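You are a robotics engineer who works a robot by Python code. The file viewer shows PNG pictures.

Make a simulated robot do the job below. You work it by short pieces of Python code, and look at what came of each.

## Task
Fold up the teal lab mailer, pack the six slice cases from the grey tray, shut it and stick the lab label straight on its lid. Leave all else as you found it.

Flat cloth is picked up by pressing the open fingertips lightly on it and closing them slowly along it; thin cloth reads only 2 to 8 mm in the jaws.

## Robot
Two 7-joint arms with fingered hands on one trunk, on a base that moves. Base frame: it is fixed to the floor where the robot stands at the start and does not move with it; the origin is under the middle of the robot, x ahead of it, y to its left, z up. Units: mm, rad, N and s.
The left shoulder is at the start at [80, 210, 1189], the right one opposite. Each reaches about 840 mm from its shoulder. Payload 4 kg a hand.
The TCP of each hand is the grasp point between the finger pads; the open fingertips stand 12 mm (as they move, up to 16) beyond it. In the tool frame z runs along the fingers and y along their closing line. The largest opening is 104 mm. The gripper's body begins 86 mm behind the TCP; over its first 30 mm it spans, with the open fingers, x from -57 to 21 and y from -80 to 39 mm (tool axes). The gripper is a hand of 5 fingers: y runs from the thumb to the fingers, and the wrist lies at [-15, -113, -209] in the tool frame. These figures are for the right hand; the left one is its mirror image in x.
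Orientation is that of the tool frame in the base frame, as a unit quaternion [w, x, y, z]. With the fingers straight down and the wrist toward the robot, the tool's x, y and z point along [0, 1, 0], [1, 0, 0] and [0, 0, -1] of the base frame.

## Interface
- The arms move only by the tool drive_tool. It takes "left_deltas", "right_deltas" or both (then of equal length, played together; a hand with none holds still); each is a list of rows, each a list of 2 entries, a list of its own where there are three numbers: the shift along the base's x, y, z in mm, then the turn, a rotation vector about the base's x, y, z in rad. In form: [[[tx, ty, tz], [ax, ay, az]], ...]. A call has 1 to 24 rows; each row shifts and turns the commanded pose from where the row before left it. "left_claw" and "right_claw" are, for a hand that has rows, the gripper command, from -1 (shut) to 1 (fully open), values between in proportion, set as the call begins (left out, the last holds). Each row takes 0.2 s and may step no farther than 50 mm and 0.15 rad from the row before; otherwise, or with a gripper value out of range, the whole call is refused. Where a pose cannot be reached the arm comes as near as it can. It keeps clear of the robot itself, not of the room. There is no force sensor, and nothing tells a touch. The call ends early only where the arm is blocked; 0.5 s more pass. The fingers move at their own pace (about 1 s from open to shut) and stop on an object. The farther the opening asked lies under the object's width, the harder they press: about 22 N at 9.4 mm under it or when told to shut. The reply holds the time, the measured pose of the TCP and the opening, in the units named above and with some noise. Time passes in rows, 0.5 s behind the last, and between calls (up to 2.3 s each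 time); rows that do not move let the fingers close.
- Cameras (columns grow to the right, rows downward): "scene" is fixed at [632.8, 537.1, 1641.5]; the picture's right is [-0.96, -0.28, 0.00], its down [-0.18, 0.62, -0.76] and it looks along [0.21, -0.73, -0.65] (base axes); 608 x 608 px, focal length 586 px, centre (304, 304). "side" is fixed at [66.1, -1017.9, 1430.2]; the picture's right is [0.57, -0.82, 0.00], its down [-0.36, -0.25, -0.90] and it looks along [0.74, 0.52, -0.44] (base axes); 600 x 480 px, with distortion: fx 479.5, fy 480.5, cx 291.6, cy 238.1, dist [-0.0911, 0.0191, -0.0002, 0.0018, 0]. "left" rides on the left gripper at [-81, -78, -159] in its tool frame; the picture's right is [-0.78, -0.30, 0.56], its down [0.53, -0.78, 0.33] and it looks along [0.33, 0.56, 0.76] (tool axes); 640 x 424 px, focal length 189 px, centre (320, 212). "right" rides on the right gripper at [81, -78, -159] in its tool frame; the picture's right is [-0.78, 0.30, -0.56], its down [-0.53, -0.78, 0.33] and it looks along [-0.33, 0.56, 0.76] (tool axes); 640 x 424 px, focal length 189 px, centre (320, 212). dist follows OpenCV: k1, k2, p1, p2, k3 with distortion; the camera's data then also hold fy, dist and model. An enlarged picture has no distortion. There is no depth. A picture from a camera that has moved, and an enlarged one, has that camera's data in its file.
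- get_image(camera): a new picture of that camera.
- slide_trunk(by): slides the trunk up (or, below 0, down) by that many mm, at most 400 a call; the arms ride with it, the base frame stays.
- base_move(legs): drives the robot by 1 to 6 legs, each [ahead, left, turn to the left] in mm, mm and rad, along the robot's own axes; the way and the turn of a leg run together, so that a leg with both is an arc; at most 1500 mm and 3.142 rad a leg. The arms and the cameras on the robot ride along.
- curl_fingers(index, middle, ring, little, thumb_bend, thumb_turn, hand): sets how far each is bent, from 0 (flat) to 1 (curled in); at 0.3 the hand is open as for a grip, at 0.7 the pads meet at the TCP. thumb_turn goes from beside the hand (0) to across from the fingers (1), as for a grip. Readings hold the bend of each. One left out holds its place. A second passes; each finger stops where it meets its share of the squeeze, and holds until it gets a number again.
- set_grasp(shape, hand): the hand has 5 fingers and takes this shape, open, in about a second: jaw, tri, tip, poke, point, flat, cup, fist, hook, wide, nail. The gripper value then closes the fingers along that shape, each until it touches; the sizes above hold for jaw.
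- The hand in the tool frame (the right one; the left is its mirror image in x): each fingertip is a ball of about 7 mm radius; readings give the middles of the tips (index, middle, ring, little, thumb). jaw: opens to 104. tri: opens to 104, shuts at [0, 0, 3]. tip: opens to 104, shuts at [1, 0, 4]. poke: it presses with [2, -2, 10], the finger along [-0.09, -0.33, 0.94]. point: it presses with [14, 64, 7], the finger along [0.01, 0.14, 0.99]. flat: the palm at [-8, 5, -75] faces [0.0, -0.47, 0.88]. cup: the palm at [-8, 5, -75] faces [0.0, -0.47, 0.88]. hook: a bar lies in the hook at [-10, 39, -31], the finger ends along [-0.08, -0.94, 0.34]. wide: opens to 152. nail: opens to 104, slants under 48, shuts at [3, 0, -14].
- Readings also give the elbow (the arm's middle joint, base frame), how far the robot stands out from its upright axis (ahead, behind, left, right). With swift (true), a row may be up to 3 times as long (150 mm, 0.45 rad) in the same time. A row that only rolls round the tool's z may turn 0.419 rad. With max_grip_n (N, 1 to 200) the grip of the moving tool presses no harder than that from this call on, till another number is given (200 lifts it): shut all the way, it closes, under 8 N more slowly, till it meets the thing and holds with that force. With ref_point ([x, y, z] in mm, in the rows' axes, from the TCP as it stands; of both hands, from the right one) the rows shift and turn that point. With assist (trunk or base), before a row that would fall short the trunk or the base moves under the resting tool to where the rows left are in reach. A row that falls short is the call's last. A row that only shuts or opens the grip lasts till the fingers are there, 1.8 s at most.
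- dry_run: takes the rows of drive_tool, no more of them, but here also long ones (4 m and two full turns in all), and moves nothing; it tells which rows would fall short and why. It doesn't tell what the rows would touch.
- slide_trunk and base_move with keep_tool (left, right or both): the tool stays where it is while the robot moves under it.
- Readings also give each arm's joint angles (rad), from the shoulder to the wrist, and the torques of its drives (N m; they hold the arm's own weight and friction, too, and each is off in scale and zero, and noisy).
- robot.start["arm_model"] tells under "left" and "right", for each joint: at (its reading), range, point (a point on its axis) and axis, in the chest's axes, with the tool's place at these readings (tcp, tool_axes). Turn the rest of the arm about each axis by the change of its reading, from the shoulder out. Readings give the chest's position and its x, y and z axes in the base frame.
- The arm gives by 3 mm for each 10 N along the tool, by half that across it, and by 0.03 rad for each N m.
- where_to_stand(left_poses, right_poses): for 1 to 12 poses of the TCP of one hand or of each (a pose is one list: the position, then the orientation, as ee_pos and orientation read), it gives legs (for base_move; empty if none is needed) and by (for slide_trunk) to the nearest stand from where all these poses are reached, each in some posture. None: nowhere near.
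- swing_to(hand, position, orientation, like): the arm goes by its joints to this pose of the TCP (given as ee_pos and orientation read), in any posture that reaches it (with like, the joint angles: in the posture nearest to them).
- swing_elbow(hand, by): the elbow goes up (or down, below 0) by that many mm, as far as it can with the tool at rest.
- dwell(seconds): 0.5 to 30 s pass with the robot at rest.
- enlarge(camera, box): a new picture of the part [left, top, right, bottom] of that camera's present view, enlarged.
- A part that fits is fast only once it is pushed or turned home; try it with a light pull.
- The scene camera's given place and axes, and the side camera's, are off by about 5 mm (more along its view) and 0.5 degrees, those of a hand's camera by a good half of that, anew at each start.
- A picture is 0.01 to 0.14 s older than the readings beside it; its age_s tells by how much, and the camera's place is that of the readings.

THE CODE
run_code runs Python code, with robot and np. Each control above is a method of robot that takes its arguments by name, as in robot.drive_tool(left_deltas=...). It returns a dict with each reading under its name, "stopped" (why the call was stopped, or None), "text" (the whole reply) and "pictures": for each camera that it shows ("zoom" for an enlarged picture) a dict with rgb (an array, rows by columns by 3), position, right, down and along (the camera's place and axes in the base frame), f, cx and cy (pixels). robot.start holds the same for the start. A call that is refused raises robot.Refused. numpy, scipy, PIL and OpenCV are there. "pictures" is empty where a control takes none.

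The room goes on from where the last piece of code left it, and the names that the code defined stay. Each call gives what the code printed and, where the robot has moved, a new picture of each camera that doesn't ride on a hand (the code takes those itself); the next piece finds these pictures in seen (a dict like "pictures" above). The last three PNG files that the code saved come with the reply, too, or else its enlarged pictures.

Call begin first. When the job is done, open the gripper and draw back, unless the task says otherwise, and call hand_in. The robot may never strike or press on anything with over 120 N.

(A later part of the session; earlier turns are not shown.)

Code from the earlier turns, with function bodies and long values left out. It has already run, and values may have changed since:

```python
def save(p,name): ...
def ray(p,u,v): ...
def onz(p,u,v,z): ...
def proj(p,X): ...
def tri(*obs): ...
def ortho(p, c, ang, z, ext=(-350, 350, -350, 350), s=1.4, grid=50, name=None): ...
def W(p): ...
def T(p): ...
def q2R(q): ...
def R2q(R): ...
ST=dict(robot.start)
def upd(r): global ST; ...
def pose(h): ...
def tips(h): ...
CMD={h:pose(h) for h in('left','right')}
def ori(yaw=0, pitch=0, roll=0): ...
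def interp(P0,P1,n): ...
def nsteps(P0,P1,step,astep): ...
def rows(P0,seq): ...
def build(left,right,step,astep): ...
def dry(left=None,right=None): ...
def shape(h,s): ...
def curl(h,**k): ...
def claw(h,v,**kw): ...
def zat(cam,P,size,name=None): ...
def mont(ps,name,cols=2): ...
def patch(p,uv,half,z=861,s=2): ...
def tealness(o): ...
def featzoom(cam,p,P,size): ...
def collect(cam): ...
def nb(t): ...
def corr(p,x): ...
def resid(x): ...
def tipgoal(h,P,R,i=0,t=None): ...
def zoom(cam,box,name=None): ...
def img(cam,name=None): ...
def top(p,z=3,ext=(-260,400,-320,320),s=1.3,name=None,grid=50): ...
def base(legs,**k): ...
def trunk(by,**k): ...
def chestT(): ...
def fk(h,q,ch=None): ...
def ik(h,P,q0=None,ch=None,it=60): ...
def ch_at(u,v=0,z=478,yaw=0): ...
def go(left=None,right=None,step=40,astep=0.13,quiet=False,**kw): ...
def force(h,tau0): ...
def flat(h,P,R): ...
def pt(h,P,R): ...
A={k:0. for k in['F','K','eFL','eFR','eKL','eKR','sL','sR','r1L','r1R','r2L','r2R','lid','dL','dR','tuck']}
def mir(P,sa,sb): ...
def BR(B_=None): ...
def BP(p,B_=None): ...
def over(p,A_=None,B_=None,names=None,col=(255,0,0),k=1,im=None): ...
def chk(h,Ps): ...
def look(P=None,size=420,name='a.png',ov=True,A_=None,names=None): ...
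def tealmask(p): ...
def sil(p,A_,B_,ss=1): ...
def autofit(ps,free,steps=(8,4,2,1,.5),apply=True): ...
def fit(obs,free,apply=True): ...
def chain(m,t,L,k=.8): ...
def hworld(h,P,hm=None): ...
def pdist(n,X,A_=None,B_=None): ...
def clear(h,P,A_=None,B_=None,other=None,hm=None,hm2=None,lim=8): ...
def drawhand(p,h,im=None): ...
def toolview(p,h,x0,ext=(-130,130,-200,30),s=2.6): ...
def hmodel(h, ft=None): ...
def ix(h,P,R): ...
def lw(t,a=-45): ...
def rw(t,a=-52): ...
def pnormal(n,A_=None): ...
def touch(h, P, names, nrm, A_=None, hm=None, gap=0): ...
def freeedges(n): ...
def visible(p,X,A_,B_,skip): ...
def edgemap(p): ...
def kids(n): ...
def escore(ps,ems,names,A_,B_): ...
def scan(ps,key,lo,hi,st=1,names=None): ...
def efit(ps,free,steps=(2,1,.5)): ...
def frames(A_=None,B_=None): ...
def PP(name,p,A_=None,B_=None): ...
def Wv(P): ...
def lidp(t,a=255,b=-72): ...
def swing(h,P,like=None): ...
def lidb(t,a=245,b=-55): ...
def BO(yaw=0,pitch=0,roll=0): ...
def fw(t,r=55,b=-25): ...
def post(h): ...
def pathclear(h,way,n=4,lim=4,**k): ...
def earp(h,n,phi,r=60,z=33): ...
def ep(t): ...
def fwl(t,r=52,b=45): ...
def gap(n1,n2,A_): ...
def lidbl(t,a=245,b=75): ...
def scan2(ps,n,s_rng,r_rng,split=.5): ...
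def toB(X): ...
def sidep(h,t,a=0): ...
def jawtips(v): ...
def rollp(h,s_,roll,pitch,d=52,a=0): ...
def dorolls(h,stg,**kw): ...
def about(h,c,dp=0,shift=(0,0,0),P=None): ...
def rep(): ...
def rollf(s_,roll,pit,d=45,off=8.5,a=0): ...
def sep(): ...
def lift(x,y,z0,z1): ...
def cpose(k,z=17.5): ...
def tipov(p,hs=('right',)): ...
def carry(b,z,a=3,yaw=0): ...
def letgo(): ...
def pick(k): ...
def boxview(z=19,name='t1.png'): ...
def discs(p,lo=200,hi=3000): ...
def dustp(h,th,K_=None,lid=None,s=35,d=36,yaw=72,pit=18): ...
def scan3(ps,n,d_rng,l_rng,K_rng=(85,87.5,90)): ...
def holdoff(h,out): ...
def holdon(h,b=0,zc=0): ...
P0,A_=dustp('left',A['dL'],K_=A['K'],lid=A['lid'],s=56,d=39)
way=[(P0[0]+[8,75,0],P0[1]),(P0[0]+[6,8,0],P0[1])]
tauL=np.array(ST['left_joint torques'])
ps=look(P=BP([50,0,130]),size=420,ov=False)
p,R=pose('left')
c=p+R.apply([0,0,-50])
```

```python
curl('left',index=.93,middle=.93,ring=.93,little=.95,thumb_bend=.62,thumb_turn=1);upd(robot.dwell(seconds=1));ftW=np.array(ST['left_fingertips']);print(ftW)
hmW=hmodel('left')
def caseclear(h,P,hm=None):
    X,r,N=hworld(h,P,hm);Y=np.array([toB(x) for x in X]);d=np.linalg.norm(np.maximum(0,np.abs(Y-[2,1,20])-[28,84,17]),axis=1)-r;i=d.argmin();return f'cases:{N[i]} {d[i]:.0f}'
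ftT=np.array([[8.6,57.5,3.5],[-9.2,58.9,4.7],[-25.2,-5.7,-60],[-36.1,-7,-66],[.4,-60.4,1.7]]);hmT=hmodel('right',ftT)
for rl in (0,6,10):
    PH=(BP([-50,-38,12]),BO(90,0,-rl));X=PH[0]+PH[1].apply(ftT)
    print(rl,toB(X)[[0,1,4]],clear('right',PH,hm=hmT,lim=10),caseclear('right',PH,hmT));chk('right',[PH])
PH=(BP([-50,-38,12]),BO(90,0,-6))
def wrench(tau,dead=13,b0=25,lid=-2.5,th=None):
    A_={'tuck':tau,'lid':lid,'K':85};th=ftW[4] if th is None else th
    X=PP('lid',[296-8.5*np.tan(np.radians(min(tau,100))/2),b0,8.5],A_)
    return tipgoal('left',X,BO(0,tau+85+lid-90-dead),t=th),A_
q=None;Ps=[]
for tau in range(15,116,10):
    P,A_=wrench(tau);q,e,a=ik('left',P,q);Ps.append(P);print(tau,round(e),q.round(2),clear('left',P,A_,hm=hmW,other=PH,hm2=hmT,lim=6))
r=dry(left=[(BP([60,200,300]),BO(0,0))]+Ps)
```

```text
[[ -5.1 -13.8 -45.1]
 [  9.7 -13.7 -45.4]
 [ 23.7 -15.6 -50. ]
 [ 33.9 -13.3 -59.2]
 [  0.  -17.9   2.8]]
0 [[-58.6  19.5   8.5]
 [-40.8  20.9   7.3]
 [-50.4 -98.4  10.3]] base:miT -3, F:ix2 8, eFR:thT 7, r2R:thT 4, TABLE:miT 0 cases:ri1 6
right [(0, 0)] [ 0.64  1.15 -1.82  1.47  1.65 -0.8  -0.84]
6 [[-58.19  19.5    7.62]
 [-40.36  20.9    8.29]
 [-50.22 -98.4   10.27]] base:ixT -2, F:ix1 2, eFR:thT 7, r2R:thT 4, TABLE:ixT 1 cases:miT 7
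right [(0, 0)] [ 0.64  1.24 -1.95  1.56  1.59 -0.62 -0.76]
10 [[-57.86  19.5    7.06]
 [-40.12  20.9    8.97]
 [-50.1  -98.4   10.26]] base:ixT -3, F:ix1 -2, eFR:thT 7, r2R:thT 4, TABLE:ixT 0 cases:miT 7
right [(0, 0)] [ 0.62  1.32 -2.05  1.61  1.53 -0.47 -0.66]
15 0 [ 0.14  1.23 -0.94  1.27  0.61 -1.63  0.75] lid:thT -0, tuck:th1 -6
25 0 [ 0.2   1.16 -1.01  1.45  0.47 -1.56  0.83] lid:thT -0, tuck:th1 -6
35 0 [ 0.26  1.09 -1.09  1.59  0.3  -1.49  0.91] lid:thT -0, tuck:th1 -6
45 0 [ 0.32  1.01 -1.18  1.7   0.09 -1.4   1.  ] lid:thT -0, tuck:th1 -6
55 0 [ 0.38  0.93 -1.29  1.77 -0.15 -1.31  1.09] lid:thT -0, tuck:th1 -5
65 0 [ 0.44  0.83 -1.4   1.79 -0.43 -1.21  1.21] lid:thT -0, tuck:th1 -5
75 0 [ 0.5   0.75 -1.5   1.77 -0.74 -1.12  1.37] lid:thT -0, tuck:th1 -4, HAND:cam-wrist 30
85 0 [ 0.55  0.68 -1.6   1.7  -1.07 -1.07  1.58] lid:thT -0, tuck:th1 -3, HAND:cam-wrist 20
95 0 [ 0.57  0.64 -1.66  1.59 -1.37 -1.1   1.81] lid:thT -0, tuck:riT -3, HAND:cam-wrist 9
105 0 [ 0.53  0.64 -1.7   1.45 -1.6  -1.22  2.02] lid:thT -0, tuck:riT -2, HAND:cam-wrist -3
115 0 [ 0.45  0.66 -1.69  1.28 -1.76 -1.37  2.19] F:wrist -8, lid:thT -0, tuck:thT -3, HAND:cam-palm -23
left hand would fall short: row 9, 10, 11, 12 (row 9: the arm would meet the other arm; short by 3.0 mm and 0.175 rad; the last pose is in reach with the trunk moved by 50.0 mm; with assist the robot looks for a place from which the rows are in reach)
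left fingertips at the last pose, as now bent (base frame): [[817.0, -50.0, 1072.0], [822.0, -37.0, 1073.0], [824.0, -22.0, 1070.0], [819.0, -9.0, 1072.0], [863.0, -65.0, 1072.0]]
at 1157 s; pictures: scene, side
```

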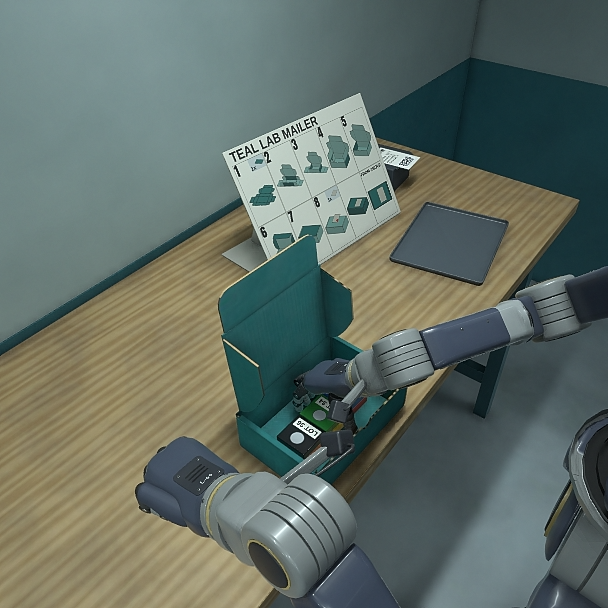

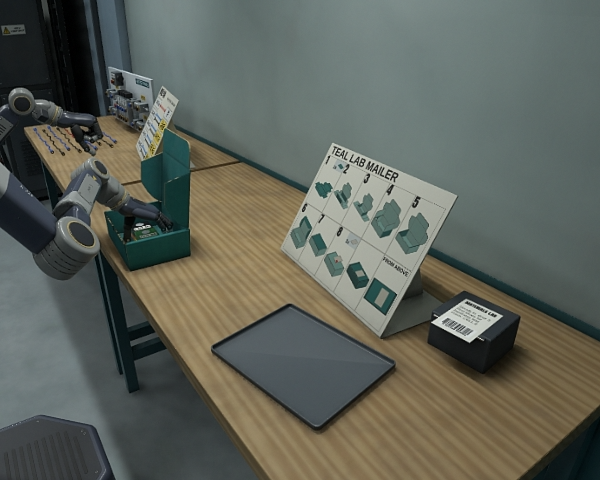

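```python
curl('left',thumb_bend=.40);upd(robot.dwell(seconds=.5));ftO=np.array(ST['left_fingertips']);print(ftO)
go(right=(BP([-1,0,30]),None),step=10,quiet=True)
go(right=[(BP([-3,0,100]),None),(BP([-60,-20,150]),BO(30)),(BP([-60,-38,130]),BO(90,0,-2))],step=30,quiet=True)
shape('right','tri');claw('right',1);upd(robot.dwell(seconds=1.5));print(ST['right_fingertips'])
Rh=BO(90,0,-2)
way=[(BP([-49,-36,100]),Rh),(BP([-49,-36,24]),Rh)];pathclear('right',way,lim=3)
go(right=way,step=20);t0=np.array(ST['right_joint torques'])
go(right=(BP([-49,-36,3]),Rh),step=6);print(force('right',t0).round(0),toB(tips('right')))
ps=look(P=BP([30,0,140]),size=450,ov=False);efit(ps,['u','v','yaw','K','lid','dL','dR','tuck'])
Rw=BO(0,A['K']+A['lid']+A['tuck']-90)
def wpre(d): return tipgoal('left',PP('tuck',[296+d,45,0]),Rw,t=[0,-30,3])
way=[(wpre(100)[0]+[-40,120,0],Rw),wpre(95),wpre(70)];pathclear('left',way+[wpre(6)],lim=6)
go(left=way,step=30)
ps=look(P=BP([90,45,270]),size=260,ov=True)
```

```text
[[ -5.1 -13.8 -45.1]
 [  9.7 -13.7 -45.4]
 [ 23.7 -15.6 -50. ]
 [ 33.9 -13.3 -59.2]
 [  0.2 -46.8   3.1]]
[[7.4, 58.2, 3.2], [-9.0, 58.8, 3.4], [-24.6, -6.7, -54.8], [-36.1, -8.8, -62.5], [0.2, -59.2, 2.2]]
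path: clear
right at [-161.03  -54.07   23.2 ] err [ 0.52 -1.29 -0.8 ] aerr [ 0.2 -0.1  0. ] w 95.5
right at [-160.13  -53.62   11.6 ] err [ 1.42 -0.84  8.6 ] aerr [ 1.5 -0.4 -0.1] w 94.5
[-1. -1. 20.] [[-54.7   21.51   9.67]
 [-39.2   21.27  10.11]
 [-25.24 -45.02  67.17]
 [-14.08 -47.36  75.28]
 [-47.44 -97.74   9.56]]
{'u': -111.0, 'v': -18.0, 'yaw': -3.0, 'K': 85.0, 'lid': -2.5, 'dL': 95.5, 'dR': 92.0, 'tuck': 2.0} 221
path: ['[3] tuck:th2 5', '[3] tuck:th2 1', '[3] tuck:th1 -5']
left at [ 29.96  18.46 291.3 ] err [ 0.35 -1.23  1.55] aerr [ 0.2 -0.2  0.3] w 43.3
at 1178 s; pictures: scene, side, a.png
```

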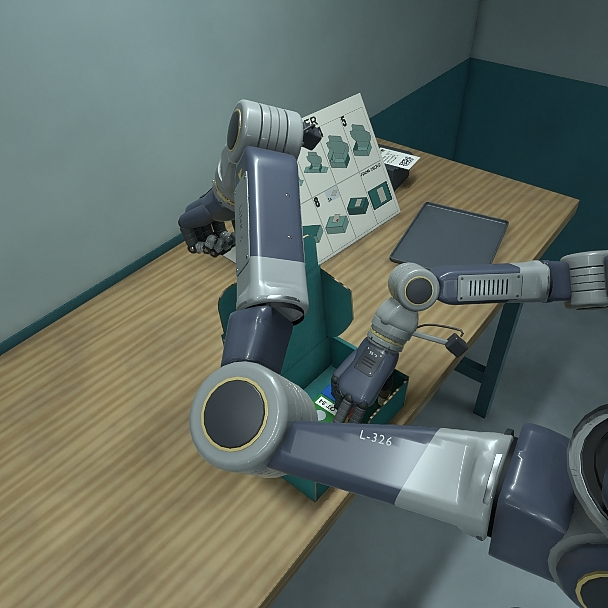

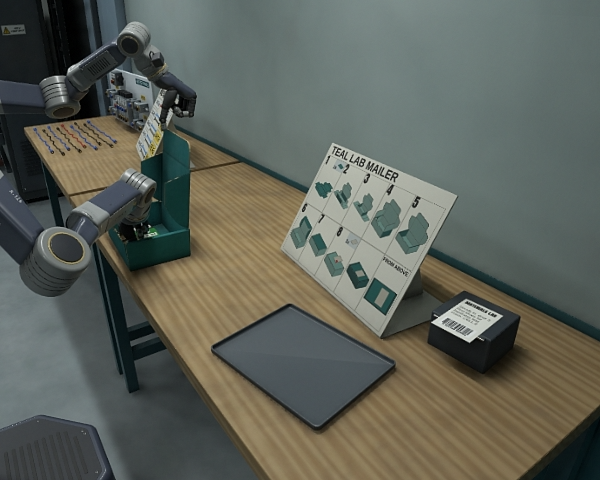

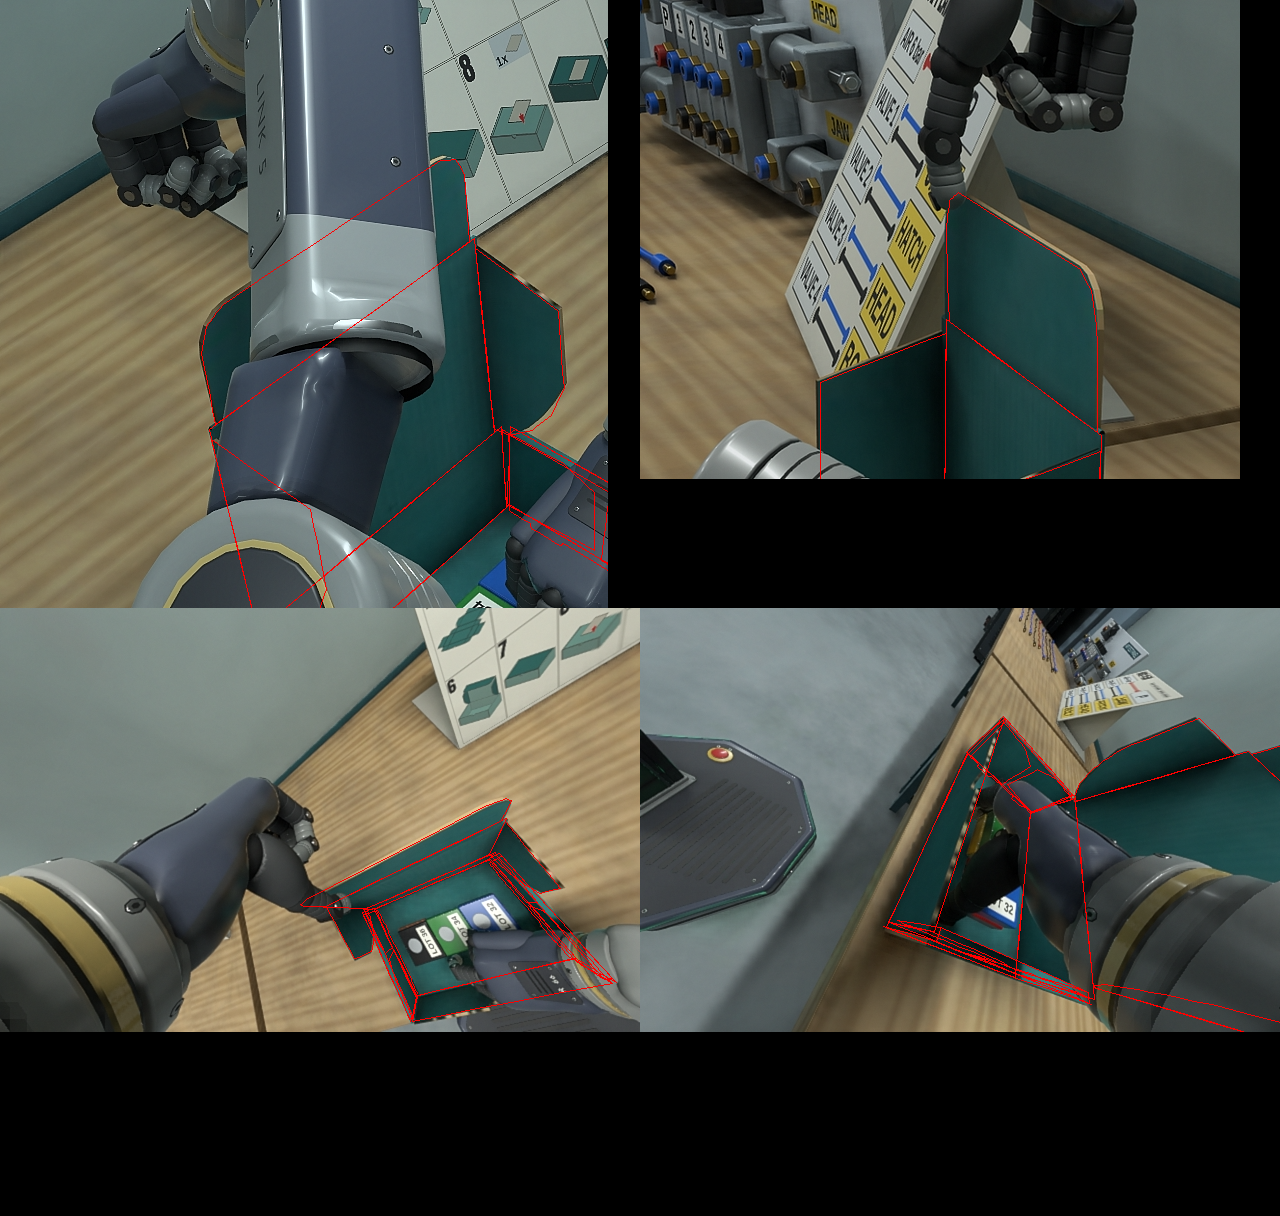

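```python
tauL=np.array(ST['left_joint torques'])
def wpre(d,y=-28): return tipgoal('left',PP('tuck',[296+d,45,0]),Rw,t=[0,y,3])
for d in (45,25,14,4):
    go(left=wpre(d,-30 if d>20 else -28),step=8,quiet=True);print(d,force('left',tauL).round(0),pose('left')[0]-CMD['left'][0])
ps=look(P=BP([90,45,250]),size=260,ov=True);print(ST['left_fingertips'])
```

```text
45 [ 2. -1. -1.] [ 0.91 -0.77  0.44]
25 [ 3. -1. -2.] [ 0.55 -1.1   1.54]
14 [ 1. -0. -0.] [ 0.56 -1.46  1.6 ]
4 [ 3. -1. -1.] [ 0.66 -2.06  2.76]
[[-5.1, -13.8, -45.1], [9.7, -13.7, -45.4], [23.7, -15.6, -50.0], [33.9, -13.3, -59.2], [0.2, -46.8, 3.1]]
at 1184 s; pictures: scene, side, a.png
```

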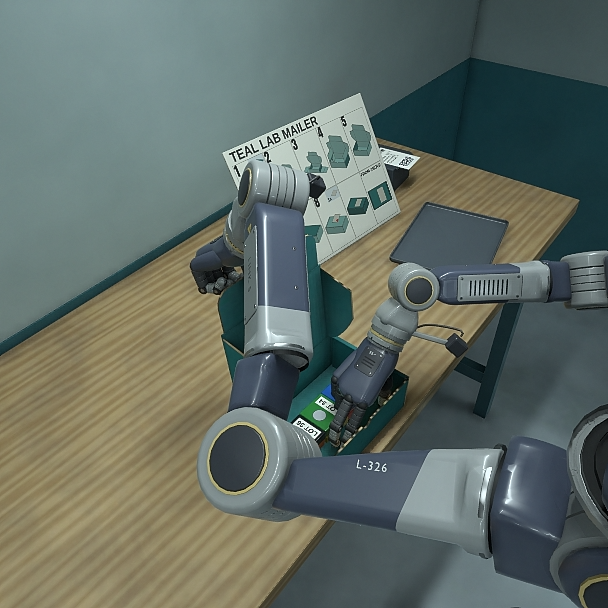

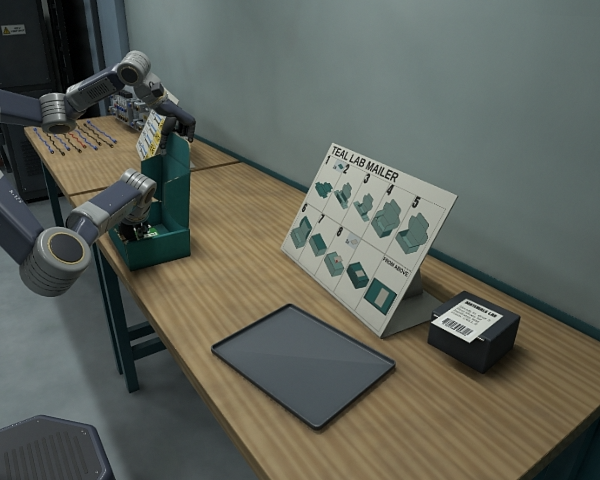

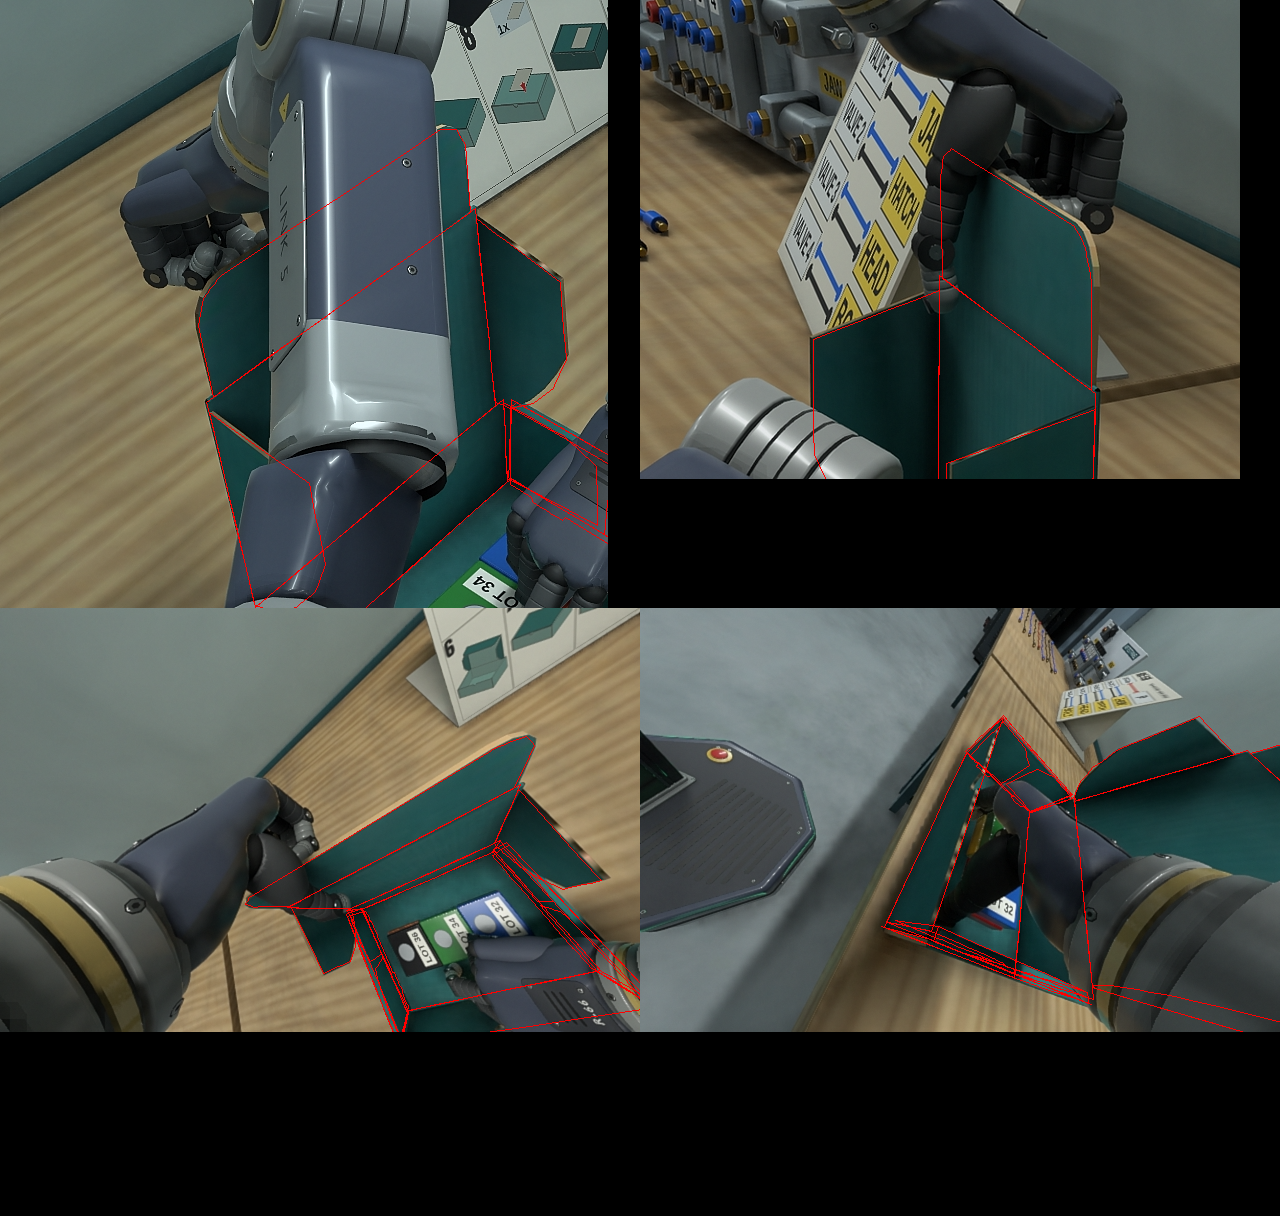

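```python
curl('left',thumb_bend=.5)
go(left=wpre(2,-21),step=5,quiet=True)
curl('left',thumb_bend=.6);upd(robot.dwell(seconds=.5));ftW=np.array(ST['left_fingertips']);print(ftW)
for tau in (14,26,38,50):
    P,A_=wrench(tau,dead=10,b0=45);go(left=P,step=6,astep=.07,quiet=True);print(tau,force('left',tauL).round(0),ST['left_fingertips'][1],ST['left_fingertips'][4],pose('left')[0]-CMD['left'][0])
ps=look(P=BP([70,0,200]),size=380,ov=False);scan3(ps,'tuck',(0,120),np.arange(-20,25,1.5));efit(ps,['u','v','yaw','K','lid','tuck']);mont([over(p) for p in ps],'a.png')
```

```text
[[ -3.2 -15.3 -45.4]
 [  9.7 -13.7 -45.4]
 [ 25.8 -16.5 -49.7]
 [ 34.2 -12.8 -59.7]
 [  1.2 -27.    3.3]]
14 [ 0. -1.  3.] [9.7, -13.7, -45.4] [1.2, -27.0, 3.3] [-0.97 -1.77  2.92]
26 [-2.  0.  5.] [9.7, -13.7, -45.4] [2.2, -29.1, 4.5] [-0.35 -1.24  3.42]
38 [-2.  0.  7.] [9.7, -13.7, -45.4] [2.2, -29.1, 4.5] [-0.27 -1.96  2.99]
50 [ 5. -3.  5.] [9.7, -13.7, -45.4] [2.2, -29.1, 4.5] [-0.47 -1.75  2.77]
{'K': 85, 'lid': np.float64(-2.0)}
tuck 45.0 score 46.1 (median 1.3)
{'u': -110.5, 'v': -17.5, 'yaw': -3.1, 'K': 85.0, 'lid': -2.0, 'tuck': 45.5} 176
at 1195 s; pictures: scene, side, a.png
```

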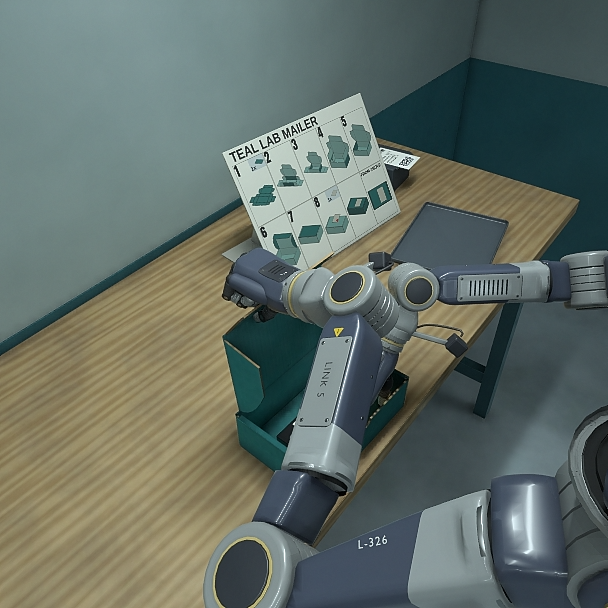

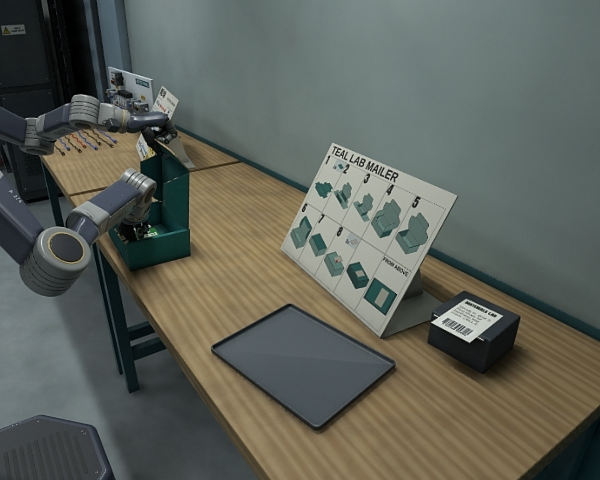

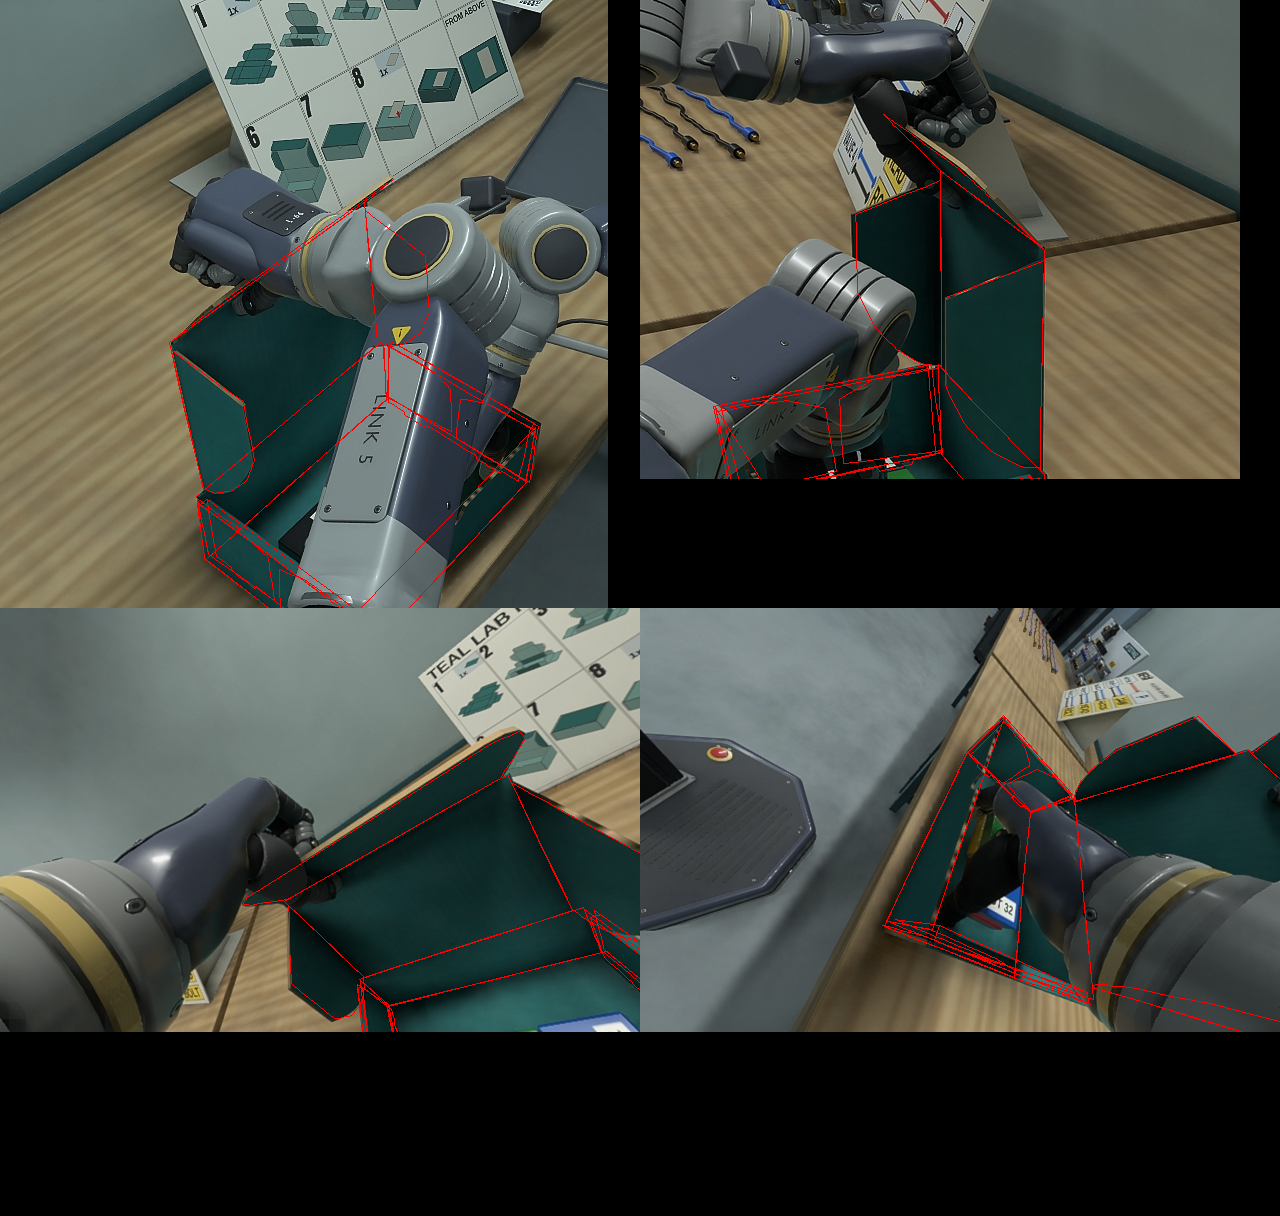

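```python
ftW=np.array(ST['left_fingertips']);hmW=hmodel('left')
Ps=[]
for tau,l_ in ((56,-3),(66,-4),(76,-5),(86,-6),(96,-7),(104,-8),(110,-9)):
    P,A_=wrench(tau,dead=5.5,b0=45,lid=l_);Ps.append(P);print(tau,clear('left',P,A_,lim=12))
r=dry(left=Ps)
for P in Ps[:4]:
    go(left=P,step=6,astep=.07,quiet=True);print(force('left',tauL).round(0),ST['left_fingertips'][1],ST['left_fingertips'][4],pose('left')[0]-CMD['left'][0])
ps=look(P=BP([30,0,170]),size=420,ov=False);scan3(ps,'tuck',(30,130),np.arange(-20,25,1.5));efit(ps,['u','v','yaw','K','lid','tuck']);mont([over(p) for p in ps],'a.png');post('left')
```

```text
56 lid:thT -0, tuck:th1 -6
66 lid:thT -1, tuck:th1 -5
76 lid:thT -0, tuck:th1 -5
86 lid:thT -1, tuck:th1 -3, HAND:cam-wrist 37
96 lid:thT -1, tuck:th1 -3, HAND:cam-wrist 24
104 lid:thT -0, tuck:th1 -3, HAND:cam-wrist 13
110 F:wrist 6, lid:thT -1, tuck:th1 -4, HAND:cam-wrist 6
every row is in reach
left fingertips at the last pose, as now bent (base frame): [[839.0, -38.0, 1084.0], [844.0, -26.0, 1086.0], [846.0, -9.0, 1082.0], [840.0, 3.0, 1086.0], [886.0, -52.0, 1072.0]]
[12. -4.  1.] [9.7, -13.7, -45.4] [2.2, -29.1, 4.5] [0.11 0.26 0.83]
[22. -6.  0.] [9.7, -13.7, -45.4] [-1.2, -28.6, 4.2] [ 0.85 -0.42 -0.46]
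[ 23. -10.   2.] [9.7, -13.7, -45.4] [-3.9, -28.2, 5.3] [-0.11 -3.12  1.14]
[24. -9.  1.] [9.7, -13.7, -45.4] [-6.3, -27.1, 5.4] [-0.06 -0.65 -0.98]
{'K': 85, 'lid': np.float64(-8.0)}
tuck 88.0 score 45.2 (median 10.8)
{'u': -109.5, 'v': -18.5, 'yaw': -3.6, 'K': 85.0, 'lid': -8.5, 'tuck': 88.0} 193
left [0.618, 0.785, -1.698, 1.691, -1.114, -1.093, 1.716] elbow [-352.31  323.03  196.6 ] chest [-595.78  -21.99  405.9 ]
at 1202 s; pictures: scene, side, a.png
```

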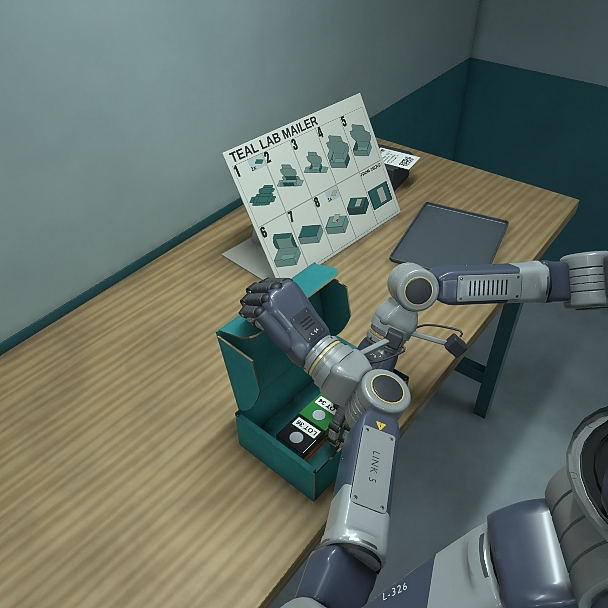

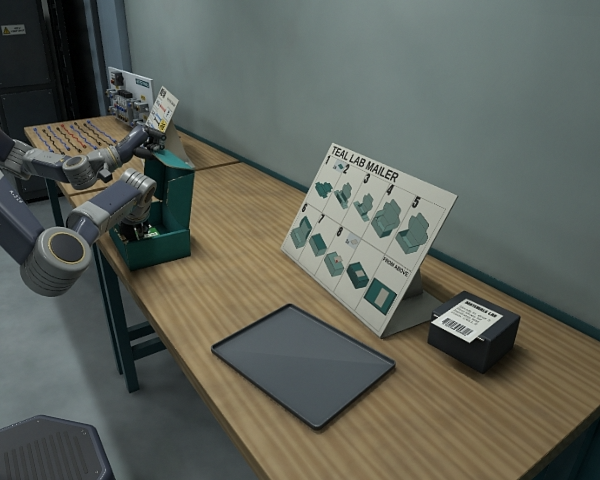

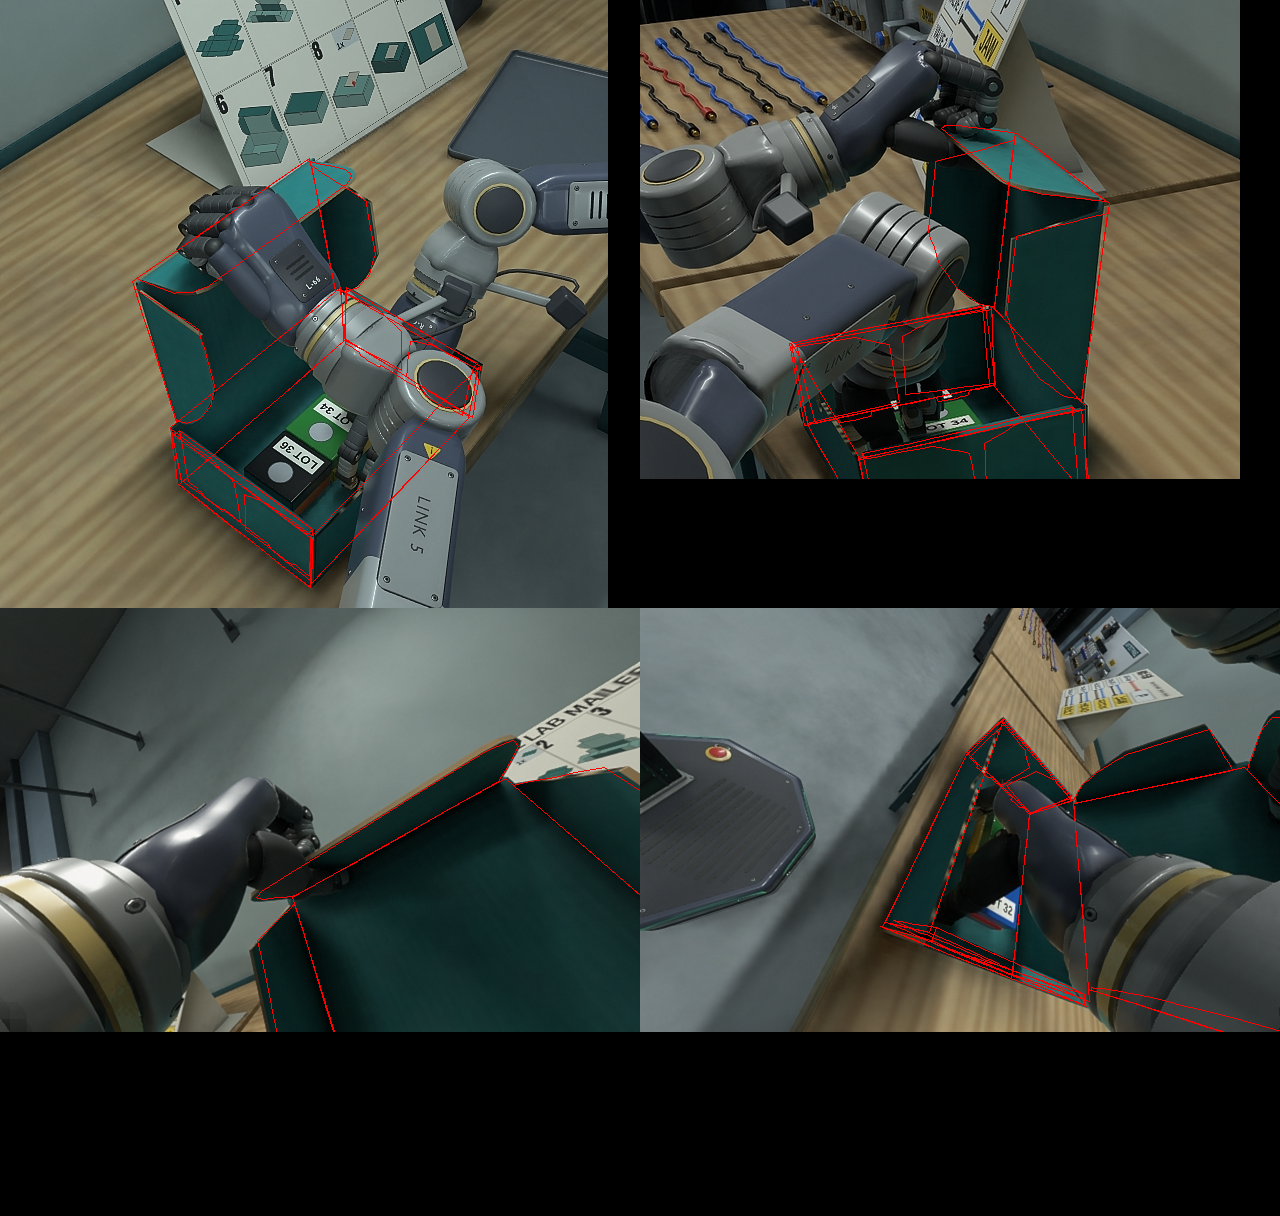

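```python
for P in Ps[4:6]:
    go(left=P,step=6,astep=.07,quiet=True);print(ST['left_fingertips'][1],ST['left_fingertips'][4],pose('left')[0]-CMD['left'][0])
ps=look(P=BP([30,0,170]),size=420,ov=False);scan3(ps,'tuck',(30,130),np.arange(-20,25,1.5));mont([over(p) for p in ps],'z.png')
upd(robot.dwell(seconds=8))
go(left=[wrench(90,dead=5.5,b0=45,lid=-6)[0],wrench(78,dead=5.5,b0=45,lid=-3)[0]],step=6,astep=.07,quiet=True)
curl('left',thumb_bend=.36);upd(robot.dwell(seconds=.5))
p,R=CMD['left'];go(left=(p+R.apply([0,4,-85]),R),step=12,quiet=True)
ps=look(P=BP([30,0,170]),size=420,ov=False);scan3(ps,'tuck',(30,130),np.arange(-20,25,1.5));efit(ps,['u','v','yaw','K','lid','tuck','dL','dR']);mont([over(p) for p in ps],'a.png')
```

```text
[9.7, -13.7, -45.4] [-6.3, -27.1, 5.4] [ 0.33 -1.8   0.36]
[9.7, -13.7, -45.4] [-7.7, -27.3, 5.3] [-0.41 -0.86 -0.34]
{'K': 85, 'lid': np.float64(-9.5)}
tuck 104.0 score 51.8 (median 7.4)
{'K': 85, 'lid': np.float64(-0.5)}
tuck 68.0 score 45.6 (median 6.8)
{'u': -109.5, 'v': -18.0, 'yaw': -3.4, 'K': 85.0, 'lid': -0.5, 'tuck': 68.0, 'dL': 95.5, 'dR': 92.0} 186
at 1223 s; pictures: scene, side, z.png, a.png
```

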